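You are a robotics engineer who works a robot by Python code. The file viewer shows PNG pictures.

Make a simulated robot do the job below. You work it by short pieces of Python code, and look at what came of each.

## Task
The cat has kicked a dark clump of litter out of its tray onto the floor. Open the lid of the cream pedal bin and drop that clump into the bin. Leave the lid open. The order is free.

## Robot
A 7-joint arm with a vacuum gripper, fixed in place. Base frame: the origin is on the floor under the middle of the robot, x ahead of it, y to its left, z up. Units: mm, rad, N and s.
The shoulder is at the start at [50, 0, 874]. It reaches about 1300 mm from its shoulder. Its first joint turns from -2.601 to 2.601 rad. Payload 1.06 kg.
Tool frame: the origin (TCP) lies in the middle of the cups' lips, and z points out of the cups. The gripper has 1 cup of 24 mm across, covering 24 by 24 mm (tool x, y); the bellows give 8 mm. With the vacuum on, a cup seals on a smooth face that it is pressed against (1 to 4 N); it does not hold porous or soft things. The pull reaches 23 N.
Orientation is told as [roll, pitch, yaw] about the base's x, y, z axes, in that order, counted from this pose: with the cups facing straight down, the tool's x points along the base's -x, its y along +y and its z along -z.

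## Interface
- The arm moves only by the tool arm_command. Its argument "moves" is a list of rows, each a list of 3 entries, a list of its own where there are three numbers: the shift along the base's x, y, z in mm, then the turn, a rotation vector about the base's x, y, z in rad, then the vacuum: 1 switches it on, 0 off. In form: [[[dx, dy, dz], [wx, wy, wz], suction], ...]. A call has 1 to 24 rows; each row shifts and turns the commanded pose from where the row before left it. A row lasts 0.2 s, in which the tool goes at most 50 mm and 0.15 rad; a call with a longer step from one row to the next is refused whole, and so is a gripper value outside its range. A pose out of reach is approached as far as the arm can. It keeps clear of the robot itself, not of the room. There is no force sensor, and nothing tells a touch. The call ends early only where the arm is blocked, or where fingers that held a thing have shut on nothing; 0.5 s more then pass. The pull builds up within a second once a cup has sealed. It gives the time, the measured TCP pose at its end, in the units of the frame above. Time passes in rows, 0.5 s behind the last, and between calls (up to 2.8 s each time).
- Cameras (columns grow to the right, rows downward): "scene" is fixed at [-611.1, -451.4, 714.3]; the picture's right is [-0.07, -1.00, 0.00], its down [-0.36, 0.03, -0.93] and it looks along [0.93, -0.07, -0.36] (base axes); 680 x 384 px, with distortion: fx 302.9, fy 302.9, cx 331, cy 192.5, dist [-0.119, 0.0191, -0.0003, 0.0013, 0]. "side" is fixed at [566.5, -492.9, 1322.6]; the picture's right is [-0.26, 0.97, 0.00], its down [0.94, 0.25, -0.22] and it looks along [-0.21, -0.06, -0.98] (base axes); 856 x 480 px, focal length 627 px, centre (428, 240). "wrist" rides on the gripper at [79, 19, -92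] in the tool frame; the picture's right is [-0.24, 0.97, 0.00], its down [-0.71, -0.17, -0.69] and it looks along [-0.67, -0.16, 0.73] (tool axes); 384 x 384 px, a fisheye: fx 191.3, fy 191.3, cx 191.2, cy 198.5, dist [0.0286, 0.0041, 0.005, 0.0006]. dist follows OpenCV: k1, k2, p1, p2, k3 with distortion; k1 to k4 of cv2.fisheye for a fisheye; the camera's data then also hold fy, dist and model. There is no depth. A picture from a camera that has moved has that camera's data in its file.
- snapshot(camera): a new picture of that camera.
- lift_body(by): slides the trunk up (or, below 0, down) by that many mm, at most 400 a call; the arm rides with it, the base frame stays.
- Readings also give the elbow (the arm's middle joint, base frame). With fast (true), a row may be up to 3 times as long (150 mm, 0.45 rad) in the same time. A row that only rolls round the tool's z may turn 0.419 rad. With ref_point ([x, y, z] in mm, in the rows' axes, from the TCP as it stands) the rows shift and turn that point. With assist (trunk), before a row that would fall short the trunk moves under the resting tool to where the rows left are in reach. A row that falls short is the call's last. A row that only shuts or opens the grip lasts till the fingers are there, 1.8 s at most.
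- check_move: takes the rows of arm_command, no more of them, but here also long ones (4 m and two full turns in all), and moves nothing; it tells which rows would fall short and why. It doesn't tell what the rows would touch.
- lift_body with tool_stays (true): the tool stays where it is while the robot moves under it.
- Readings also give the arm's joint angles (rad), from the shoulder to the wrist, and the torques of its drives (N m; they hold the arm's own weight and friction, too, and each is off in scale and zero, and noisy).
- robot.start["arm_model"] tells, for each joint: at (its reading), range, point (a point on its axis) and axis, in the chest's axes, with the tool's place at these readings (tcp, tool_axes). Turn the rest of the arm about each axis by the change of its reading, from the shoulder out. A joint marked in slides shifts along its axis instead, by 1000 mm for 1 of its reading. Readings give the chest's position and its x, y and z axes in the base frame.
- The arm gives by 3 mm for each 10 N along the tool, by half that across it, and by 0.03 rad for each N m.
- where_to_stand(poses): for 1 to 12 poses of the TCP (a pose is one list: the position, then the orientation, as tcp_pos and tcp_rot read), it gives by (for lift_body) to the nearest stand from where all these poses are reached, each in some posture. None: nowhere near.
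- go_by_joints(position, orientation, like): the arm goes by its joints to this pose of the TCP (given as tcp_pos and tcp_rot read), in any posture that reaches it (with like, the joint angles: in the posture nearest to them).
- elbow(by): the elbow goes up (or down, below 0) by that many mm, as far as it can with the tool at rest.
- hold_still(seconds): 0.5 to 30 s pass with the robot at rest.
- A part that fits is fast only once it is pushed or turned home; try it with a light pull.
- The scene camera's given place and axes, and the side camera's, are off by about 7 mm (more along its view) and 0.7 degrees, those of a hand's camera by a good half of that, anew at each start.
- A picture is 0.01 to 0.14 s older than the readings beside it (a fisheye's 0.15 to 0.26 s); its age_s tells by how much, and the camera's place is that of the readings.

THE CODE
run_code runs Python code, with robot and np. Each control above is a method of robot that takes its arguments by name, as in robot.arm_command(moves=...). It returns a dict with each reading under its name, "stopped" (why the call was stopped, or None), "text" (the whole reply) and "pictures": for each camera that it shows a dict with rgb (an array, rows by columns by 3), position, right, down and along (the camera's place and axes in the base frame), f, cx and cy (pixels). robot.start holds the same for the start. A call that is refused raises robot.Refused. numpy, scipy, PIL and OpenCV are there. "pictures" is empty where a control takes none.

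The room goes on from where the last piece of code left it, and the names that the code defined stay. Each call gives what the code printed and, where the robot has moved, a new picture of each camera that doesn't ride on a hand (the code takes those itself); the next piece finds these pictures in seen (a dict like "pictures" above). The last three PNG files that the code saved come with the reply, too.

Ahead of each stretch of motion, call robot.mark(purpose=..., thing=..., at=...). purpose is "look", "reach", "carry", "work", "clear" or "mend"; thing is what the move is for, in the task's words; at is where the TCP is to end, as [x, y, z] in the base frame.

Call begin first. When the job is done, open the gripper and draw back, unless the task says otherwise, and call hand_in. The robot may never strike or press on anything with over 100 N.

Request:
begin()

```text
The code runs in /workdir/runs/start0.
time_s: 0.0
tcp_pos: [208.2, -645.4, 723.5]
tcp_rot: [0.002, 0.0, -0.001]
joint angles: [1.332, 1.632, 0.108, 0.079, 0.0, -1.632, -1.332]
joint torques: [0.83, 19.73, 3.55, 2.13, -0.04, -0.04, 0.08]
elbow: [181.2, -550.4, 907.2]
trunk travel left (down, up): [-369.0, 341.0]
chest position: [0.5, 0.6, 873.9]
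chest axes: [[1.0, 0.0, 0.0], [0.0, 1.0, 0.0001], [0.0, -0.0001, 1.0]]
at 0 s; pictures: scene, side
```

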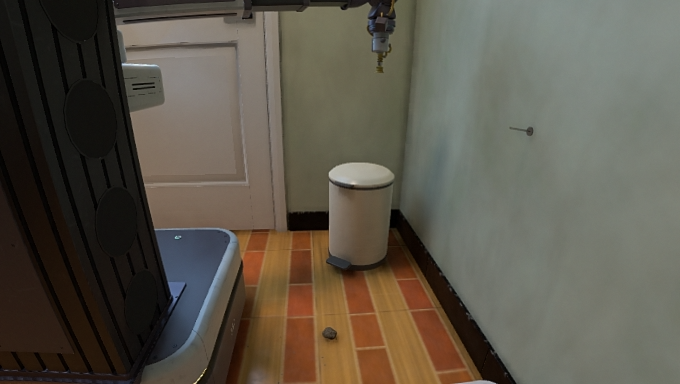

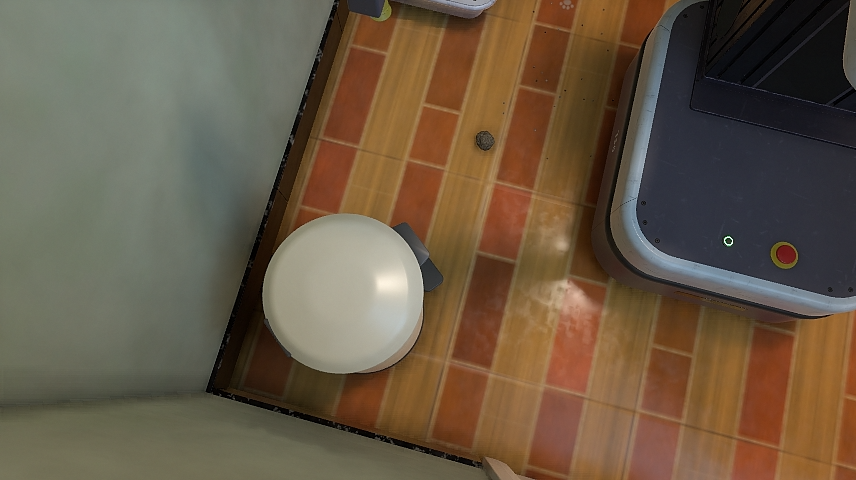

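```python
import cv2, pprint
from PIL import Image
s=robot.start
print({k:v for k,v in s.items() if k not in('pictures','text')})
for k,p in s['pictures'].items():
    print(k,{a:b for a,b in p.items() if a!='rgb'})
w=robot.snapshot(camera='wrist')
pw=w['pictures']['wrist']
print({a:b for a,b in pw.items() if a!='rgb'})
def crop(p,box,sc,name):
    im=Image.fromarray(p['rgb']).crop(box)
    im=im.resize((int(im.width*sc),int(im.height*sc)),Image.BICUBIC); im.save(name)
crop(s['pictures']['scene'],(290,140,430,360),5,'a.png')
crop(s['pictures']['side'],(230,100,530,400),3.5,'b.png')
crop(pw,(0,0,384,384),2.5,'c.png')
```

```text
{'stopped': None, 'time_s': 0.0, 'tcp_pos': [208.2, -645.4, 723.5], 'tcp_rot': [0.002, 0.0, -0.001], 'joint angles': [1.332, 1.632, 0.108, 0.079, 0.0, -1.632, -1.332], 'joint torques': [0.83, 19.73, 3.55, 2.13, -0.04, -0.04, 0.08], 'elbow': [181.2, -550.4, 907.2], 'trunk travel left (down, up)': [-369.0, 341.0], 'chest position': [0.5, 0.6, 873.9], 'chest axes': [[1.0, 0.0, 0.0], [0.0, 1.0, 0.0001], [0.0, -0.0001, 1.0]], 'arm_model': {'at': [1.33116, 1.63223, 0.10821, 0.07802, 0.0, -1.63223, -1.33116], 'range': [[-2.56563, 2.56563], [0.66323, 2.40855], [0.0, 0.31416], [0.0, 0.31416], [-2.86234, 2.86234], [-2.00713, 2.00713], [-3.00197, 3.00197]], 'point': [[50.0, 0.1, -129.9], [50.0, 0.1, 0.1], [160.9, -453.9, 28.8], [184.2, -549.0, 34.9], [184.2, -549.0, 34.9], [207.8, -645.9, 41.0], [207.8, -645.9, -24.0]], 'axis': [[0.0, -0.0001, -1.0], [-0.9714, -0.2373, 0.0], [0.2369, -0.9696, 0.0614], [0.2369, -0.9696, 0.0614], [0.2369, -0.9696, 0.0614], [-0.9714, -0.2373, 0.0001], [0.0, -0.0001, -1.0]], 'slides': [False, False, True, True, False, False, False], 'tcp': [207.8, -645.9, -152.0], 'tool_axes': [[-1.0, 0.0, 0.0], [0.0, 1.0, -0.0001], [0.0, -0.0001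, -1.0]]}}
scene {'position': array([-611.1, -451.4,  714.3]), 'right': array([-0.073 , -0.9973,  0.    ]), 'down': array([-0.3574,  0.0262, -0.9336]), 'along': array([ 0.9311, -0.0682, -0.3584]), 'f': 302.9, 'cx': 331.0, 'cy': 192.5, 'fy': 302.9, 'dist': array([-0.119 ,  0.0191, -0.0003,  0.0013,  0.    ]), 'model': 'radial', 'age_s': 0.089}
wrist {'position': array([ 128.6, -626.5,  815.7]), 'right': array([ 2.362e-01,  9.717e-01, -3.000e-04]), 'down': array([ 0.7083, -0.172 ,  0.6847]), 'along': array([ 0.6653, -0.162 , -0.7289]), 'f': 191.3, 'cx': 191.2, 'cy': 198.5, 'fy': 191.3, 'dist': array([0.0286, 0.0041, 0.005 , 0.0006]), 'model': 'fisheye', 'age_s': 0.239}
side {'position': array([ 566.5, -492.9, 1322.6]), 'right': array([-0.256 ,  0.9667,  0.    ]), 'down': array([ 0.944 ,  0.25  , -0.2153]), 'along': array([-0.2081, -0.0551, -0.9765]), 'f': 626.6, 'cx': 428.0, 'cy': 240.0, 'age_s': 0.09}
{'position': array([ 128.6, -626.5,  815.7]), 'right': array([ 2.362e-01,  9.717e-01, -3.000e-04]), 'down': array([ 0.7083, -0.172 ,  0.6847]), 'along': array([ 0.6653, -0.162 , -0.7289]), 'f': 191.3, 'cx': 191.2, 'cy': 198.5, 'fy': 191.3, 'dist': array([0.0286, 0.0041, 0.005 , 0.0006]), 'model': 'fisheye', 'age_s': 0.239}
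at 0 s; pictures: a.png, b.png, c.png
```

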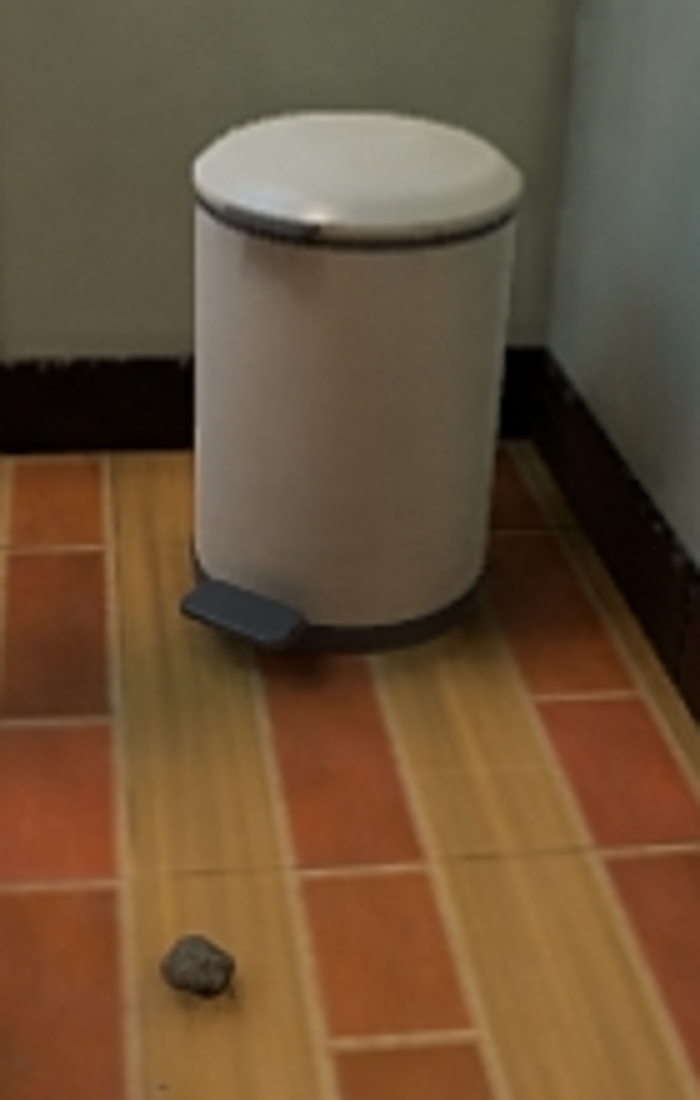

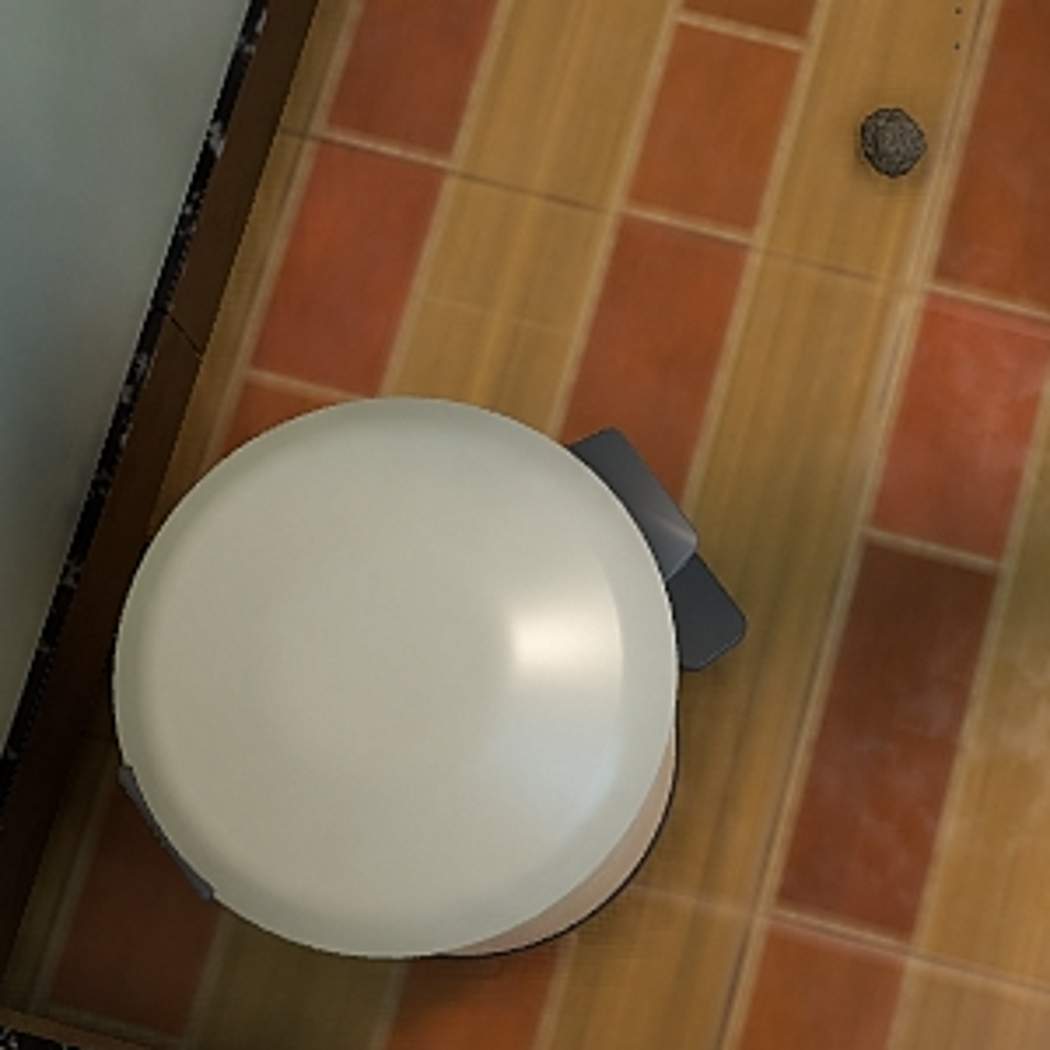

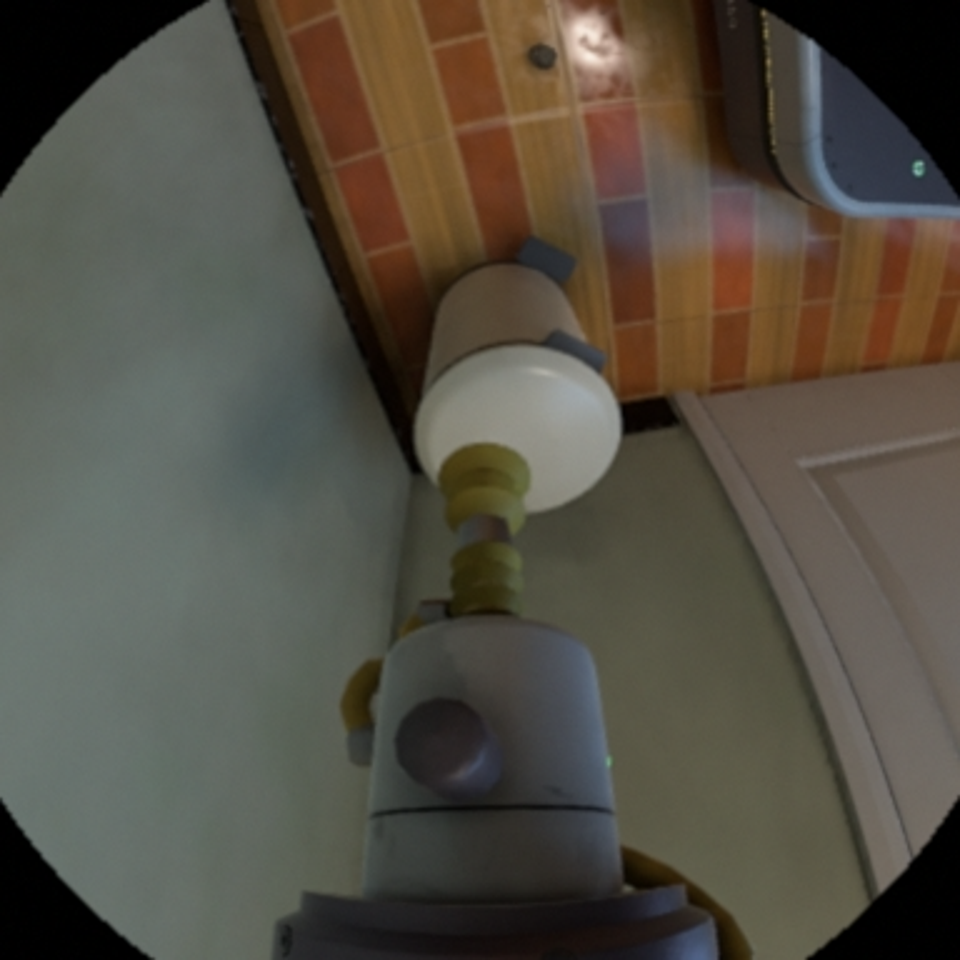

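```python
from scipy.spatial.transform import Rotation as R
from scipy.optimize import least_squares
def Kof(p): return np.array([[p['f'],0,p['cx']],[0,p.get('fy',p['f']),p['cy']],[0,0,1.]])
def Rof(p): return np.array([p['right'],p['down'],p['along']],float)
def ray(p,uv):
    uv=np.array(uv,float).reshape(-1,1,2); m=p.get('model')
    if m=='fisheye':
        x=(uv[:,0,0]-p['cx'])/p['f']; y=(uv[:,0,1]-p['cy'])/p['fy']; td=np.hypot(x,y); th=td.copy(); k=p['dist']
        for i in range(30): th=td/(1+k[0]*th**2+k[1]*th**4+k[2]*th**6+k[3]*th**8)
        d=np.c_[np.sin(th)*x/td,np.sin(th)*y/td,np.cos(th)]
    else:
        n=cv2.undistortPointsIter(uv,Kof(p),np.array(p.get('dist',np.zeros(5)),float),None,None,(3,50,1e-9))[:,0]
        d=np.c_[n,np.ones(len(n))]
    d=d@Rof(p); d/=np.linalg.norm(d,axis=1)[:,None]
    return d if len(d)>1 else d[0]
def proj(p,X):
    X=np.array(X,float).reshape(-1,3); c=(X-p['position'])@Rof(p).T
    if p.get('model')=='fisheye':
        r=np.hypot(c[:,0],c[:,1]); th=np.arctan2(r,c[:,2]); k=p['dist']
        td=th*(1+k[0]*th**2+k[1]*th**4+k[2]*th**6+k[3]*th**8)
        uv=np.c_[p['cx']+p['f']*td*c[:,0]/r,p['cy']+p['fy']*td*c[:,1]/r]
    else:
        uv=cv2.projectPoints(c,np.zeros(3),np.zeros(3),Kof(p),np.array(p.get('dist',np.zeros(5)),float))[0][:,0]
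    return uv if len(uv)>1 else uv[0]
def onz(p,uv,z):
    d=np.atleast_2d(ray(p,uv)); X=p['position']+d*((z-p['position'][2])/d[:,2])[:,None]
    return X if len(X)>1 else X[0]
def tri(obs):
    A=np.zeros((3,3));b=np.zeros(3)
    for p,uv in obs:
        d=ray(p,uv);M=np.eye(3)-np.outer(d,d);A+=M;b+=M@p['position']
    X=np.linalg.solve(A,b)
    return X,[np.round(proj(p,X)-uv,1) for p,uv in obs]
def zoom(p,box,sc,name,pts=None,step=10):
    im=np.array(Image.fromarray(p['rgb']).crop(box).resize((int((box[2]-box[0])*sc),int((box[3]-box[1])*sc)),Image.BICUBIC))
    for x in range((box[0]//step+1)*step,box[2],step):
        X=int((x+.5-box[0])*sc); cv2.line(im,(X,0),(X,8),(0,255,255),1); cv2.putText(im,str(x),(X-12,20),0,.4,(0,255,255),1)
    for y in range((box[1]//step+1)*step,box[3],step):
        Y=int((y+.5-box[1])*sc); cv2.line(im,(0,Y),(8,Y),(0,255,255),1); cv2.putText(im,str(y),(10,Y+4),0,.4,(0,255,255),1)
    if pts is not None:
        for u,v in np.atleast_2d(pts):
            cv2.circle(im,(int((u+.5-box[0])*sc),int((v+.5-box[1])*sc)),2,(255,0,255),-1)
    Image.fromarray(im).save(name)
np.set_printoptions(precision=3,suppress=True)
sc0=s['pictures']['scene'];sd0=s['pictures']['side'];w0=pw
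zoom(sc0,(315,150,405,280),9,'a.png')
zoom(sd0,(250,200,460,390),5,'b.png')
zoom(w0,(155,85,260,215),9,'c.png')
print(tri([(sc0,(329.3,332.8)),(sd0,(484.5,140.3)),(w0,(216.3,22))]))
```

```text
(array([  39.632, -503.336,   24.782]), [array([3.3, 0.8]), array([ 0.3, -0.6]), array([2.7, 0.5])])
at 0 s; pictures: a.png, b.png, c.png
```

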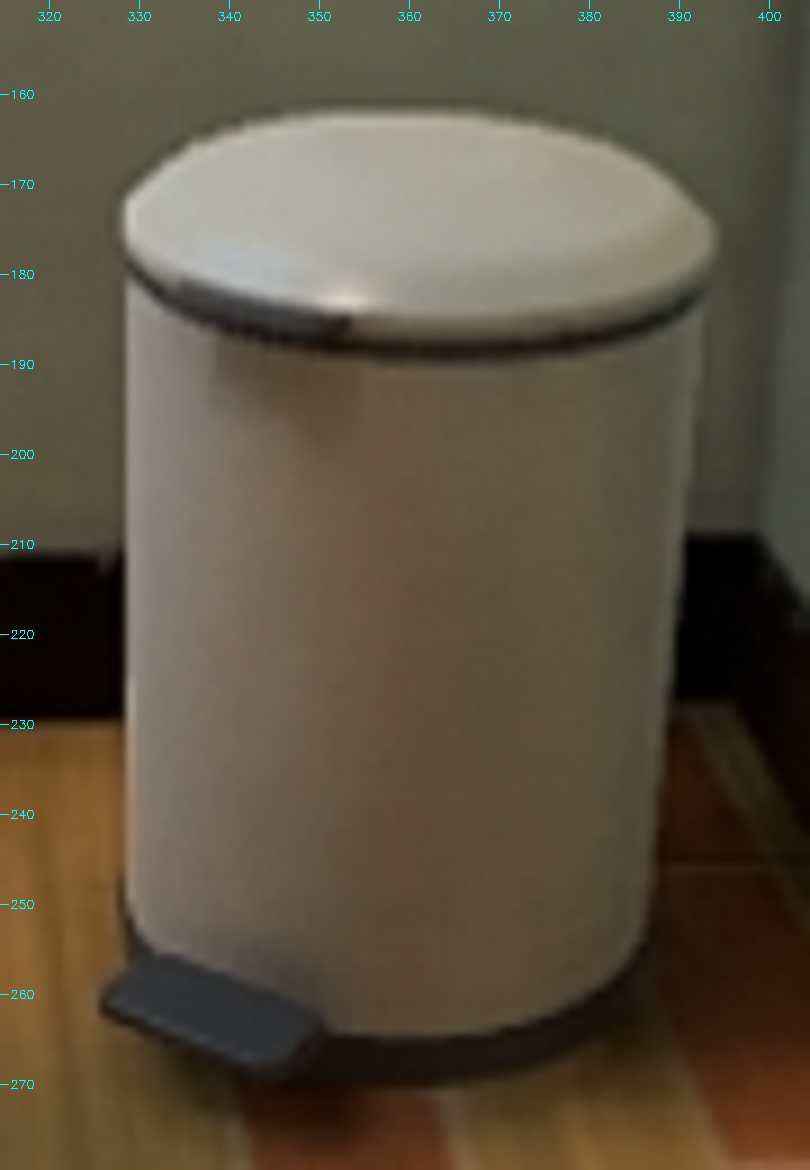

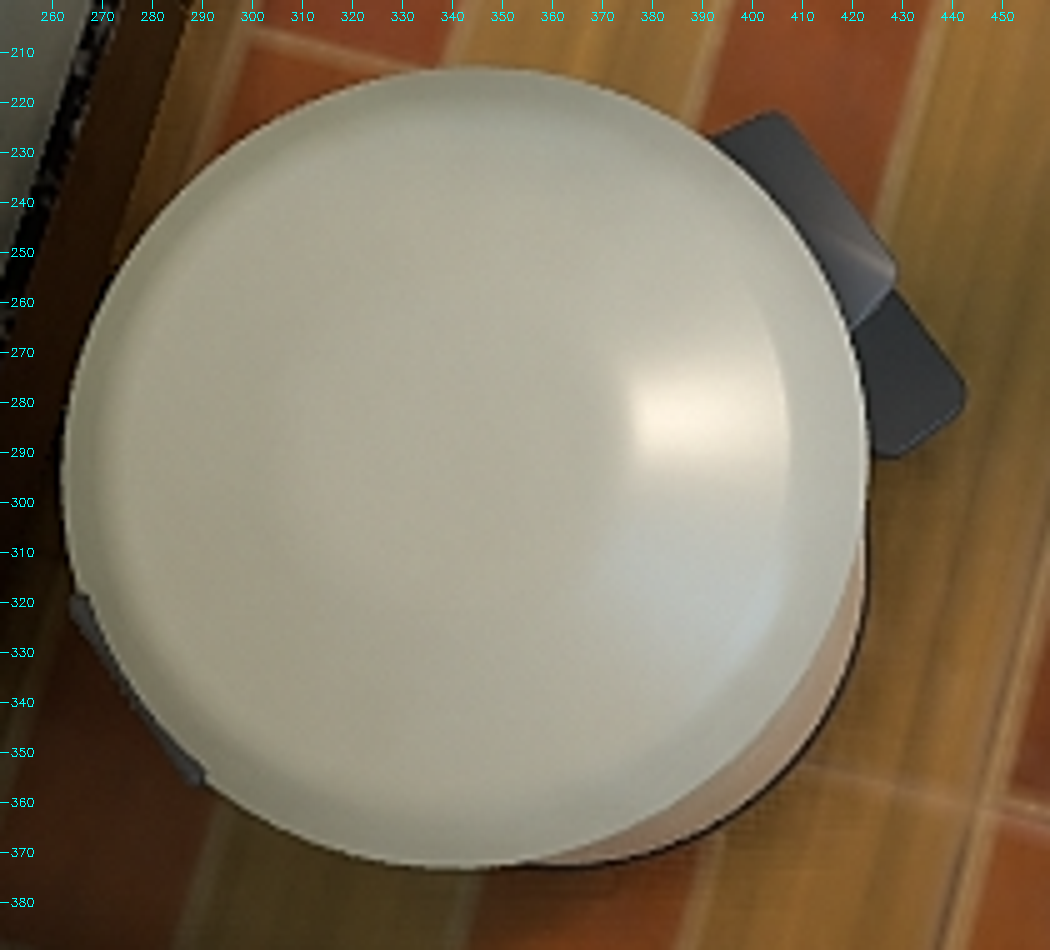

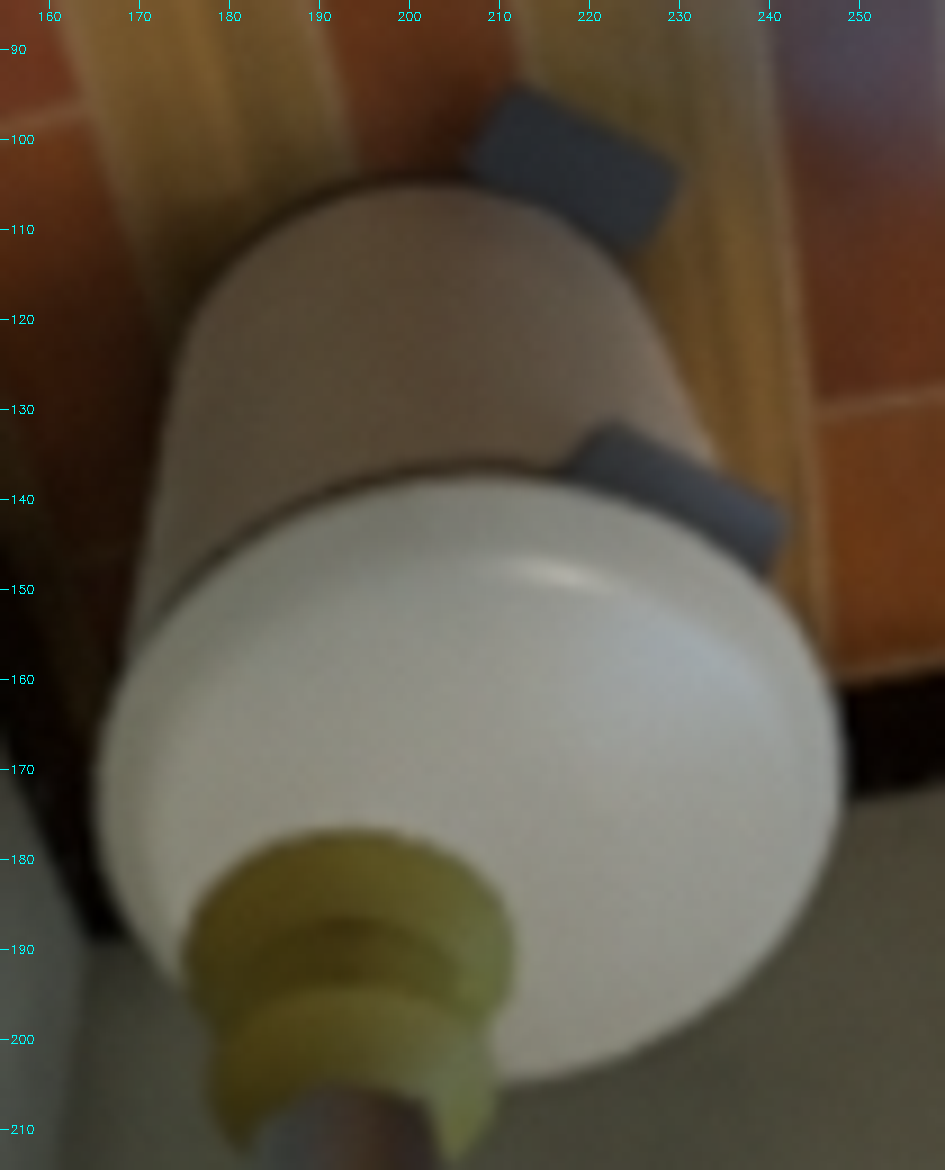

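```python
def avg(cam,n=8):
    ps=[robot.snapshot(camera=cam)['pictures'][cam] for i in range(n)]
    p=dict(ps[-1]); p['rgb']=np.mean([q['rgb'] for q in ps],0).round().astype(np.uint8); 
    print(cam,np.std([q['rgb'].astype(float) for q in ps],0).mean())
    return p
sc0=avg('scene',4);sd0=avg('side',4);w0=avg('wrist',4)
def rect(p,x0=-200,x1=800,y0=-950,y1=-150,res=2.,z=0):
    xs=np.arange(x0,x1,res);ys=np.arange(y0,y1,res)
    X,Y=np.meshgrid(xs,ys,indexing='ij')
    uv=proj(p,np.c_[X.ravel(),Y.ravel(),np.full(X.size,z)]).reshape(*X.shape,2).astype(np.float32)
    return cv2.remap(p['rgb'],uv[...,0],uv[...,1],cv2.INTER_CUBIC)
Image.fromarray(np.hstack([rect(p,res=1.5) for p in (sc0,sd0,w0)])).save('a.png')
zoom(sc0,(350,0,410,85),10,'b.png')
zoom(sd0,(465,122,505,160),20,'c.png',step=5)
print(proj(sc0,s['tcp_pos']),proj(w0,s['tcp_pos']))
print(robot.snapshot(camera='side')['text'])
```

```text
scene 0.6028946423548741
side 0.6265703124714586
wrist 0.9799628709569693
[382.37   74.865] [191.92  193.071]
taken
at 0 s; pictures: a.png, b.png, c.png
```

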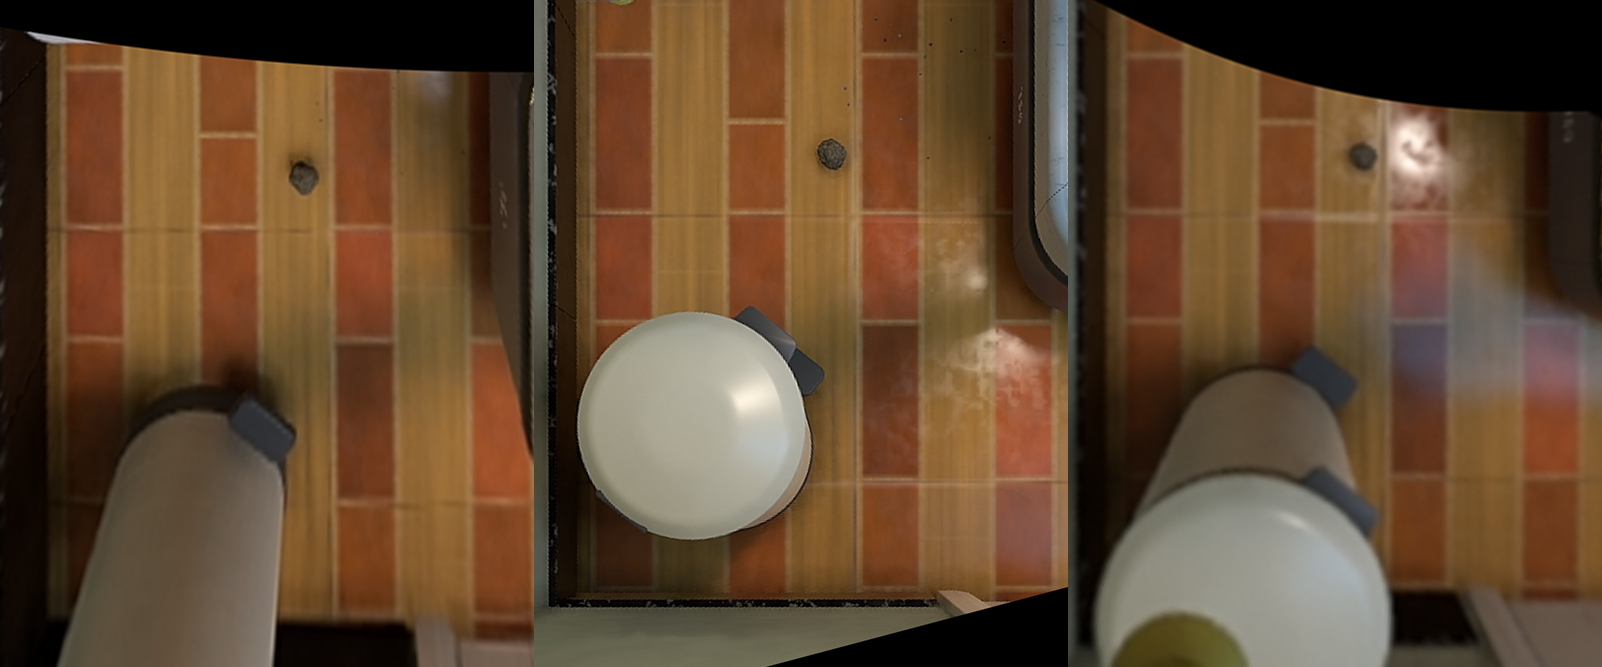

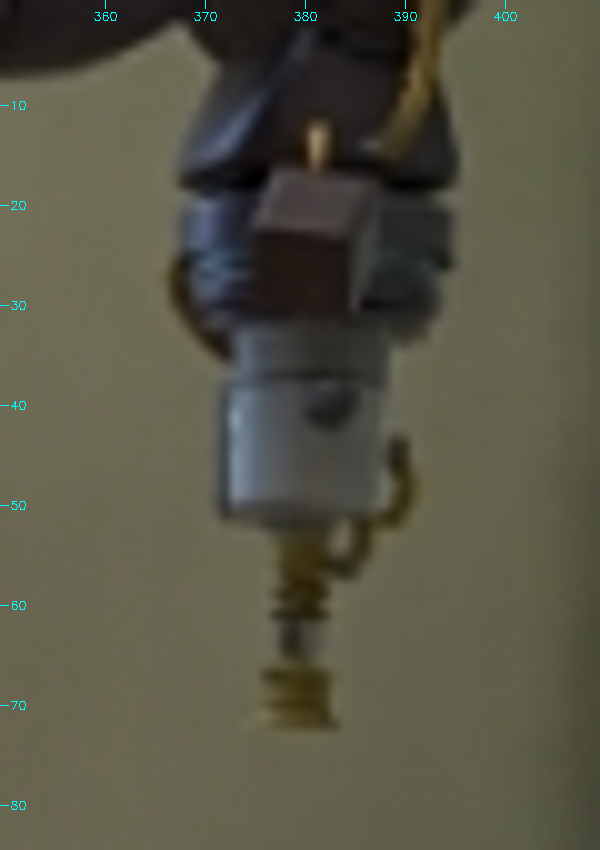

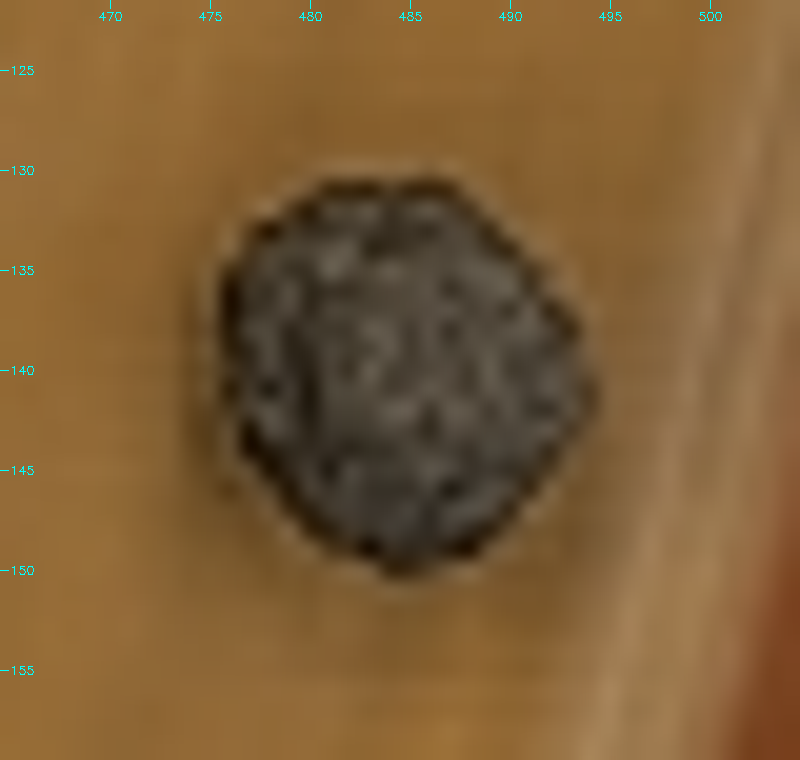

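```python
zoom(sd0,(320,0,600,80),5,'a.png',step=20)
zoom(sc0,(0,0,680,384),2.3,'b.png',step=40)
zoom(sc0,(315,318,345,348),25,'c.png',step=5)
```

```text
at 0 s; pictures: a.png, b.png, c.png
```

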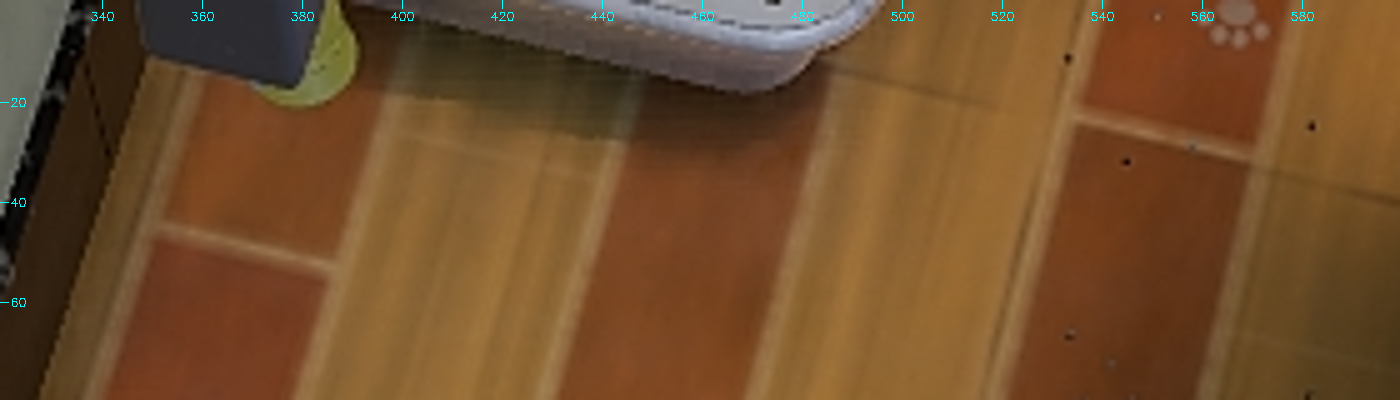

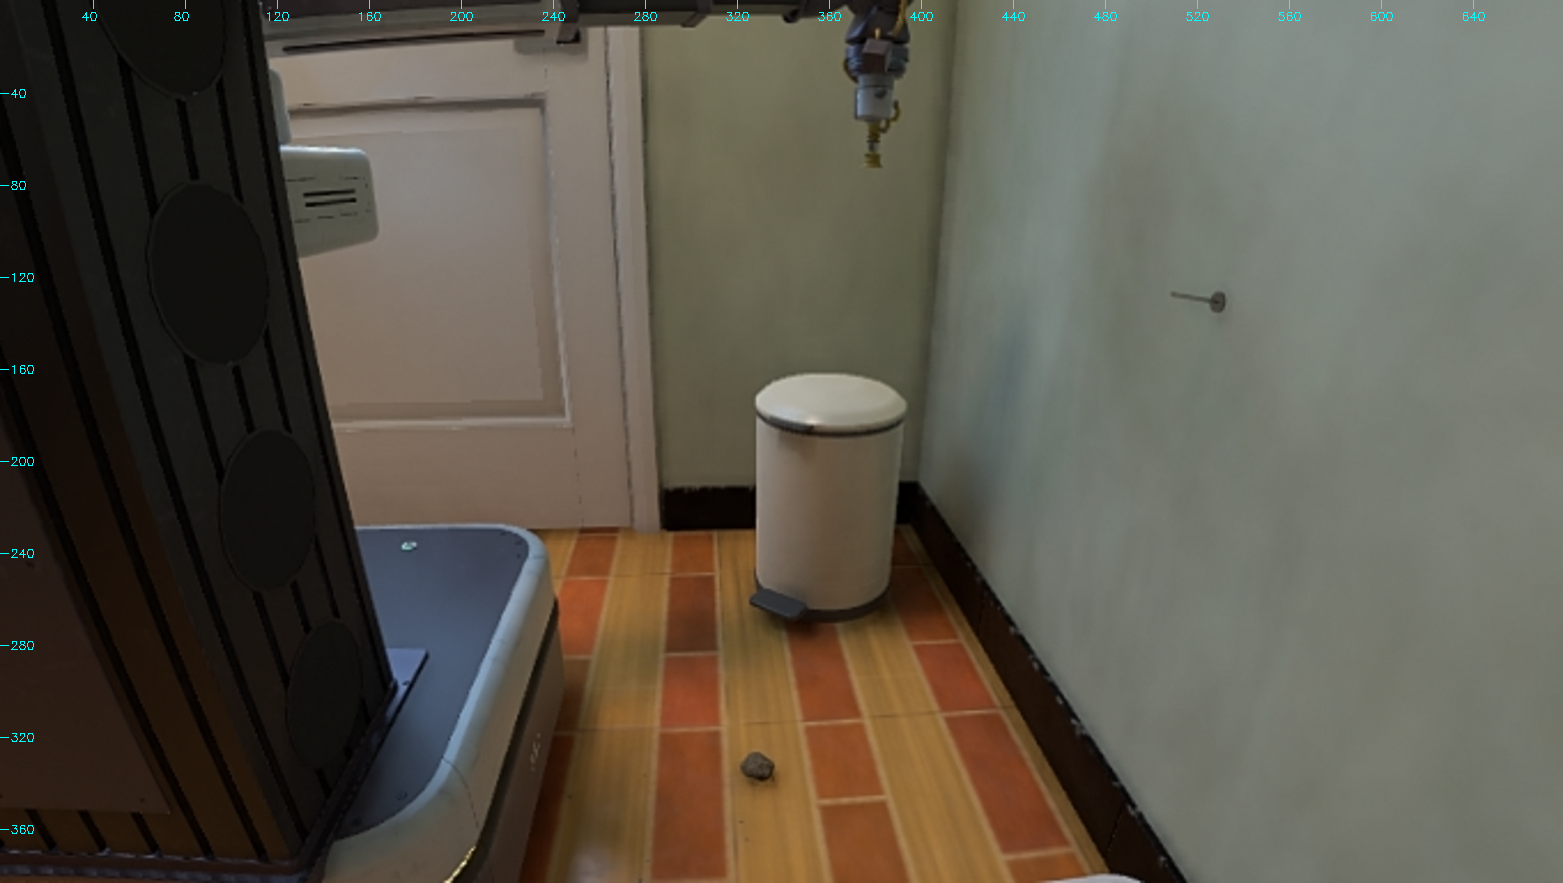

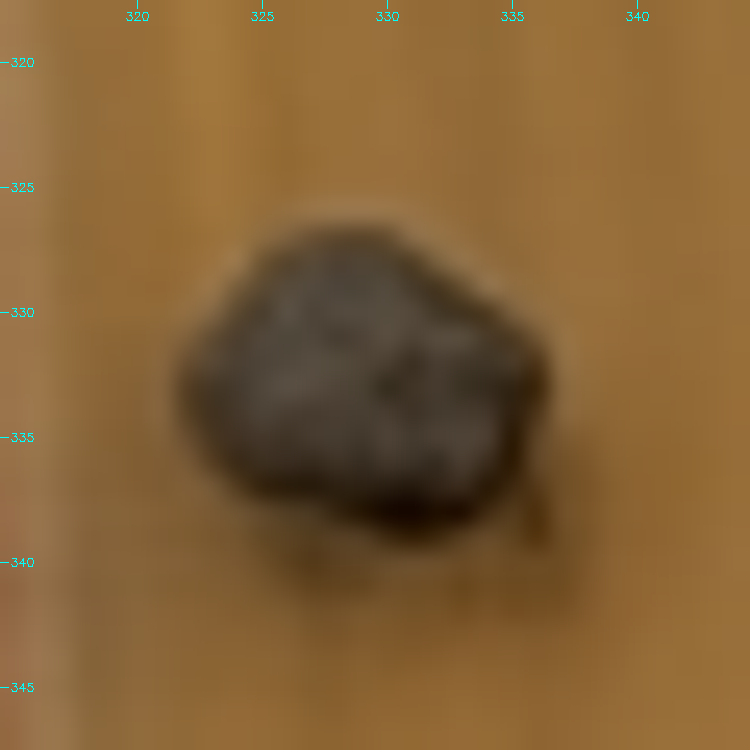

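```python
print(proj(sd0,s['tcp_pos']))
res=1.5;x0=-200;y0=-950
def feat(im):
    f=im.astype(np.float32)+8; g=np.log(f[...,1])-np.log(f[...,0])*0.6
    return cv2.GaussianBlur(g,(0,0),2.0)
Rs=rect(sd0,res=res)
# floor junctions in the side's rectified picture (col,row)
cands=[(597-534,55),(652-534,55),(729-534,121),(786-534,121),(862-534,54),(919-534,54),(597-534,212),(653-534,212),(729-534,212),(786-534,212),(861-534,213),(919-534,213),(861-534,322),(919-534,322),(861-534,481),(919-534,481)]
def match(p,c,r,h=22,sr=26):
    A=feat(Rs);B=feat(rect(p,res=res))
    T=A[r-h:r+h+1,c-h:c+h+1];S=B[r-h-sr:r+h+sr+1,c-h-sr:c+h+sr+1]
    m=cv2.matchTemplate(S,T,cv2.TM_CCOEFF_NORMED);_,mx,_,(j,i)=cv2.minMaxLoc(m)
    if not(0<i<2*sr and 0<j<2*sr): return None,mx,None
    di=.5*(m[i-1,j]-m[i+1,j])/(m[i-1,j]-2*m[i,j]+m[i+1,j]);dj=.5*(m[i,j-1]-m[i,j+1])/(m[i,j-1]-2*m[i,j]+m[i,j+1])
    d=np.array([i+di-sr,j+dj-sr])*res
    return proj(p,[x0+r*res+d[0],y0+c*res+d[1],0]),mx,d
FL=[]
for c,r in cands:
    X=[x0+r*res,y0+c*res,0]
    a=match(sc0,c,r);b=match(w0,c,r)
    print(X,a[2],round(a[1],2),b[2],round(b[1],2))
    FL.append((X,proj(sd0,X),a,b))
t=np.linspace(0,2*np.pi,24)
circ=np.array(s['tcp_pos'])+12*np.c_[np.cos(t),np.sin(t),0*t]
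zoom(sd0,(355,0,405,35),16,'a.png',pts=proj(sd0,circ))
zoom(w0,(165,165,220,220),14,'b.png',pts=proj(w0,circ))
zoom(sc0,(365,58,395,85),20,'c.png',pts=proj(sc0,circ),step=5)
```

```text
[375.754   7.952]
[-117.5, -855.5, 0] [19.734  8.007] 0.99 [ 1.175 -3.856] 0.98
[-117.5, -773.0, 0] [22.835  6.961] 0.97 None 0.87
[-18.5, -657.5, 0] [20.402  8.151] 1.0 [ 0.825 -4.38 ] 0.99
[-18.5, -572.0, 0] [20.483  8.551] 1.0 [ 1.105 -5.346] 0.99
[-119.0, -458.0, 0] None 0.48 None 0.18
[-119.0, -372.5, 0] None 0.36 None 0.0
[118.0, -855.5, 0] [22.138  7.677] 0.98 [-0.913 -5.287] 0.98
[118.0, -771.5, 0] [22.463  7.794] 1.0 [-0.554 -5.605] 1.0
[118.0, -657.5, 0] [22.037  8.757] 1.0 [ 1.503 -5.403] 0.99
[118.0, -572.0, 0] [21.992  8.984] 1.0 [ 3.044 -6.383] 0.96
[119.5, -459.5, 0] [21.98  11.635] 0.99 None 0.84
[119.5, -372.5, 0] [21.737 11.307] 0.98 None 0.85
[283.0, -459.5, 0] [27.034 12.135] 0.99 [ 1.384 -7.432] 0.88
[283.0, -372.5, 0] [27.618 12.634] 0.99 None 0.93
[521.5, -459.5, 0] [32.639 14.049] 0.99 [-5.53  -7.295] 0.97
[521.5, -372.5, 0] [32.273 14.403] 0.95 [ -5.694 -10.334] 0.97
at 0 s; pictures: a.png, b.png, c.png
```

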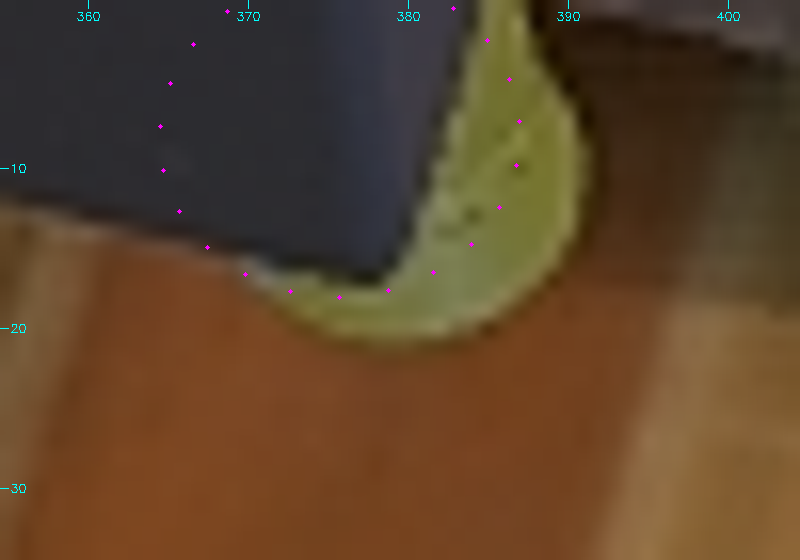

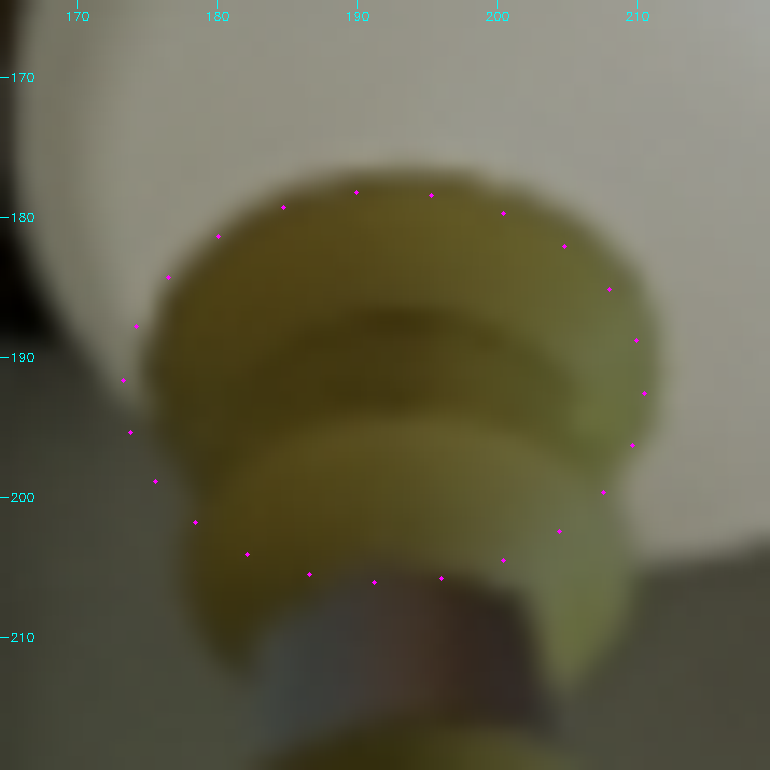

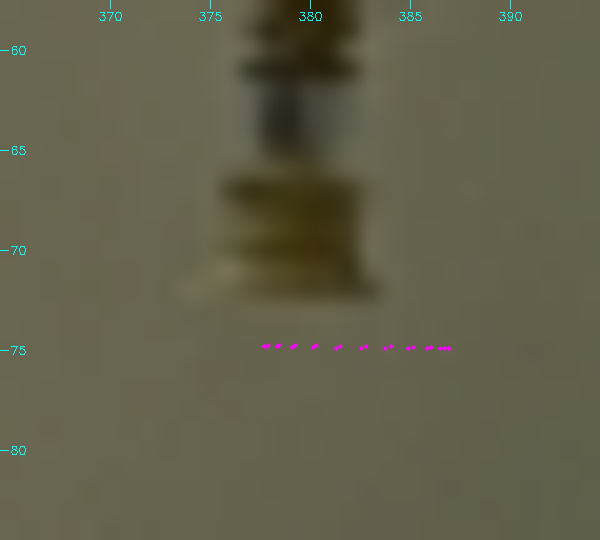

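```python
def corr(p,d):
    q=dict(p);M=Rof(p);U,_,Vt=np.linalg.svd(M);M=U@Vt
    q['position']=np.array(p['position'])+d[:3]@M
    M2=R.from_rotvec(d[3:]).as_matrix()@M
    q['right'],q['down'],q['along']=M2; return q
# observations: (camera idx, picture, uv)
known=[(0,sc0,(378.7,72.4),s['tcp_pos']),(1,sd0,(379.9,10.7),s['tcp_pos']),(2,w0,(193.3,191.5),s['tcp_pos'])]
floor=[]
for X,uv,a,b in FL:
    o=[(1,sd0,uv)]
    if a[0] is not None and a[1]>.96:o.append((0,sc0,a[0]))
    if b[0] is not None and b[1]>.965:o.append((2,w0,b[0]))
    if len(o)>1: floor.append((X[:2],o))
free=[([330,-570,350],[(0,sc0,(346.5,185.5)),(1,sd0,(404,221.5)),(2,w0,(222.8,131.3))])]
free=[]
def BA():
    def f(v):
        D=v[:18].reshape(3,6);r=[]
        for i,sg in enumerate((1,1,.55)):
            r+=list(D[i]/(sg*np.array([4,4,7,.007,.007,.007])))
        for i,p,uv,X in known: r+=list((proj(corr(p,D[i]),X)-uv)/(.5 if i<2 else .7))
        k=18
        for X,o in floor:
            for i,p,uv in o: r+=list((proj(corr(p,D[i]),[v[k],v[k+1],0])-uv)/.35)
            k+=2
        return np.array(r)
    v0=np.r_[np.zeros(18),np.ravel([X for X,o in floor])]
    o=least_squares(f,v0,x_scale='jac',loss='soft_l1');print(o.cost,len(o.fun));return o.x[:18].reshape(3,6),o
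D,o=BA();print(D)
C=np.linalg.inv(o.jac.T@o.jac);print(np.sqrt(np.diag(C))[:22]);print(o.x[18:].reshape(-1,2))
SC,SD,W0=corr(sc0,D[0]),corr(sd0,D[1]),corr(w0,D[2])
print(tri([(SC,(329.1,332.9)),(SD,(484.5,140.1)),(W0,(216.3,22))]))
# lid outline
def edge_pts(p,c,angs,r0,r1):
    im=cv2.cvtColor(p['rgb'],cv2.COLOR_RGB2LAB).astype(np.float32);out=[]
    im=p['rgb'][...,2].astype(np.float32)
    from scipy.ndimage import map_coordinates
    for a in angs:
        rr=np.arange(r0,r1,.1);u=c[0]+rr*np.cos(a);v=c[1]+rr*np.sin(a)
        g=np.gradient(map_coordinates(im,[v,u],order=3));i=np.argmin(g);out.append((u[i],v[i]))
    return np.array(out)
e1=edge_pts(sd0,(342.5,293),np.radians(np.r_[85:125:8,165:365:8]),74,86)
e2=edge_pts(w0,(207,171),np.radians(np.r_[-25:80:8,160:200:8]),30,46)
e0=np.array([(328.3,174),(394.2,176)])
def fl(v):
    r=[]
    for p,e in((SD,e1),(W0,e2)):
        X=onz(p,e,v[2]);r+=list(np.hypot(X[:,0]-v[0],X[:,1]-v[1])-v[3])
    return r
o=least_squares(fl,[470,-650,350,125]);print(o.x,np.round(o.fun,1));L=o.x
t=np.linspace(0,2*np.pi,48)
def circ(c,z,r): return np.c_[c[0]+r*np.cos(t),c[1]+r*np.sin(t),z+0*t]
P=np.vstack([circ(L,L[2],L[3]),circ(L,0,L[3])])
zoom(SC,(315,150,405,280),9,'a.png',proj(SC,P))
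zoom(SD,(250,200,460,390),5,'b.png',proj(SD,P))
zoom(W0,(155,85,260,215),9,'c.png',proj(W0,P))
```

```text
11.382423209162518 94
[[ 1.249  2.292 -6.6    0.01  -0.013  0.006]
 [-4.57  -5.691  0.931  0.003 -0.     0.   ]
 [-1.288  0.711 -5.718  0.004 -0.003 -0.002]]
[3.061 3.368 3.657 0.003 0.004 0.003 2.363 2.793 3.426 0.004 0.003 0.003
 0.653 0.724 3.266 0.004 0.003 0.003 3.475 2.317 3.619 2.289]
[[-116.641 -859.305]
 [-115.622 -776.899]
 [ -17.932 -661.525]
 [ -17.861 -576.157]
 [ 118.113 -859.973]
 [ 118.215 -776.013]
 [ 118.455 -661.807]
 [ 118.111 -576.483]
 [ 119.551 -463.567]
 [ 119.479 -376.964]
 [ 283.036 -463.881]
 [ 283.059 -377.099]
 [ 521.112 -463.923]
 [ 521.135 -377.132]]
(array([  35.013, -508.197,   10.916]), [array([0.2, 0.1]), array([ 0.1, -0.2]), array([0.2, 0.1])])
[ 471.532 -659.743  357.873  125.078] [-0.4 -0.4 -0.1 -0.6 -0.5 -1.  -0.9 -1.  -0.8 -0.8 -0.6 -0.4 -0.4 -0.3
 -0.3 -0.5 -0.1 -0.8 -0.2 -0.6 -0.6 -0.4 -0.4 -0.3 -0.3 -0.3 -0.1  0.
 -0.3  0.3  1.1  0.2  1.2  0.   0.  -0.5  0.2 -0.5  0.8  0.3  0.4  0.2
  0.4  0.1  1.9  2.5  1.9  1.5  1.5]
at 0 s; pictures: a.png, b.png, c.png
```

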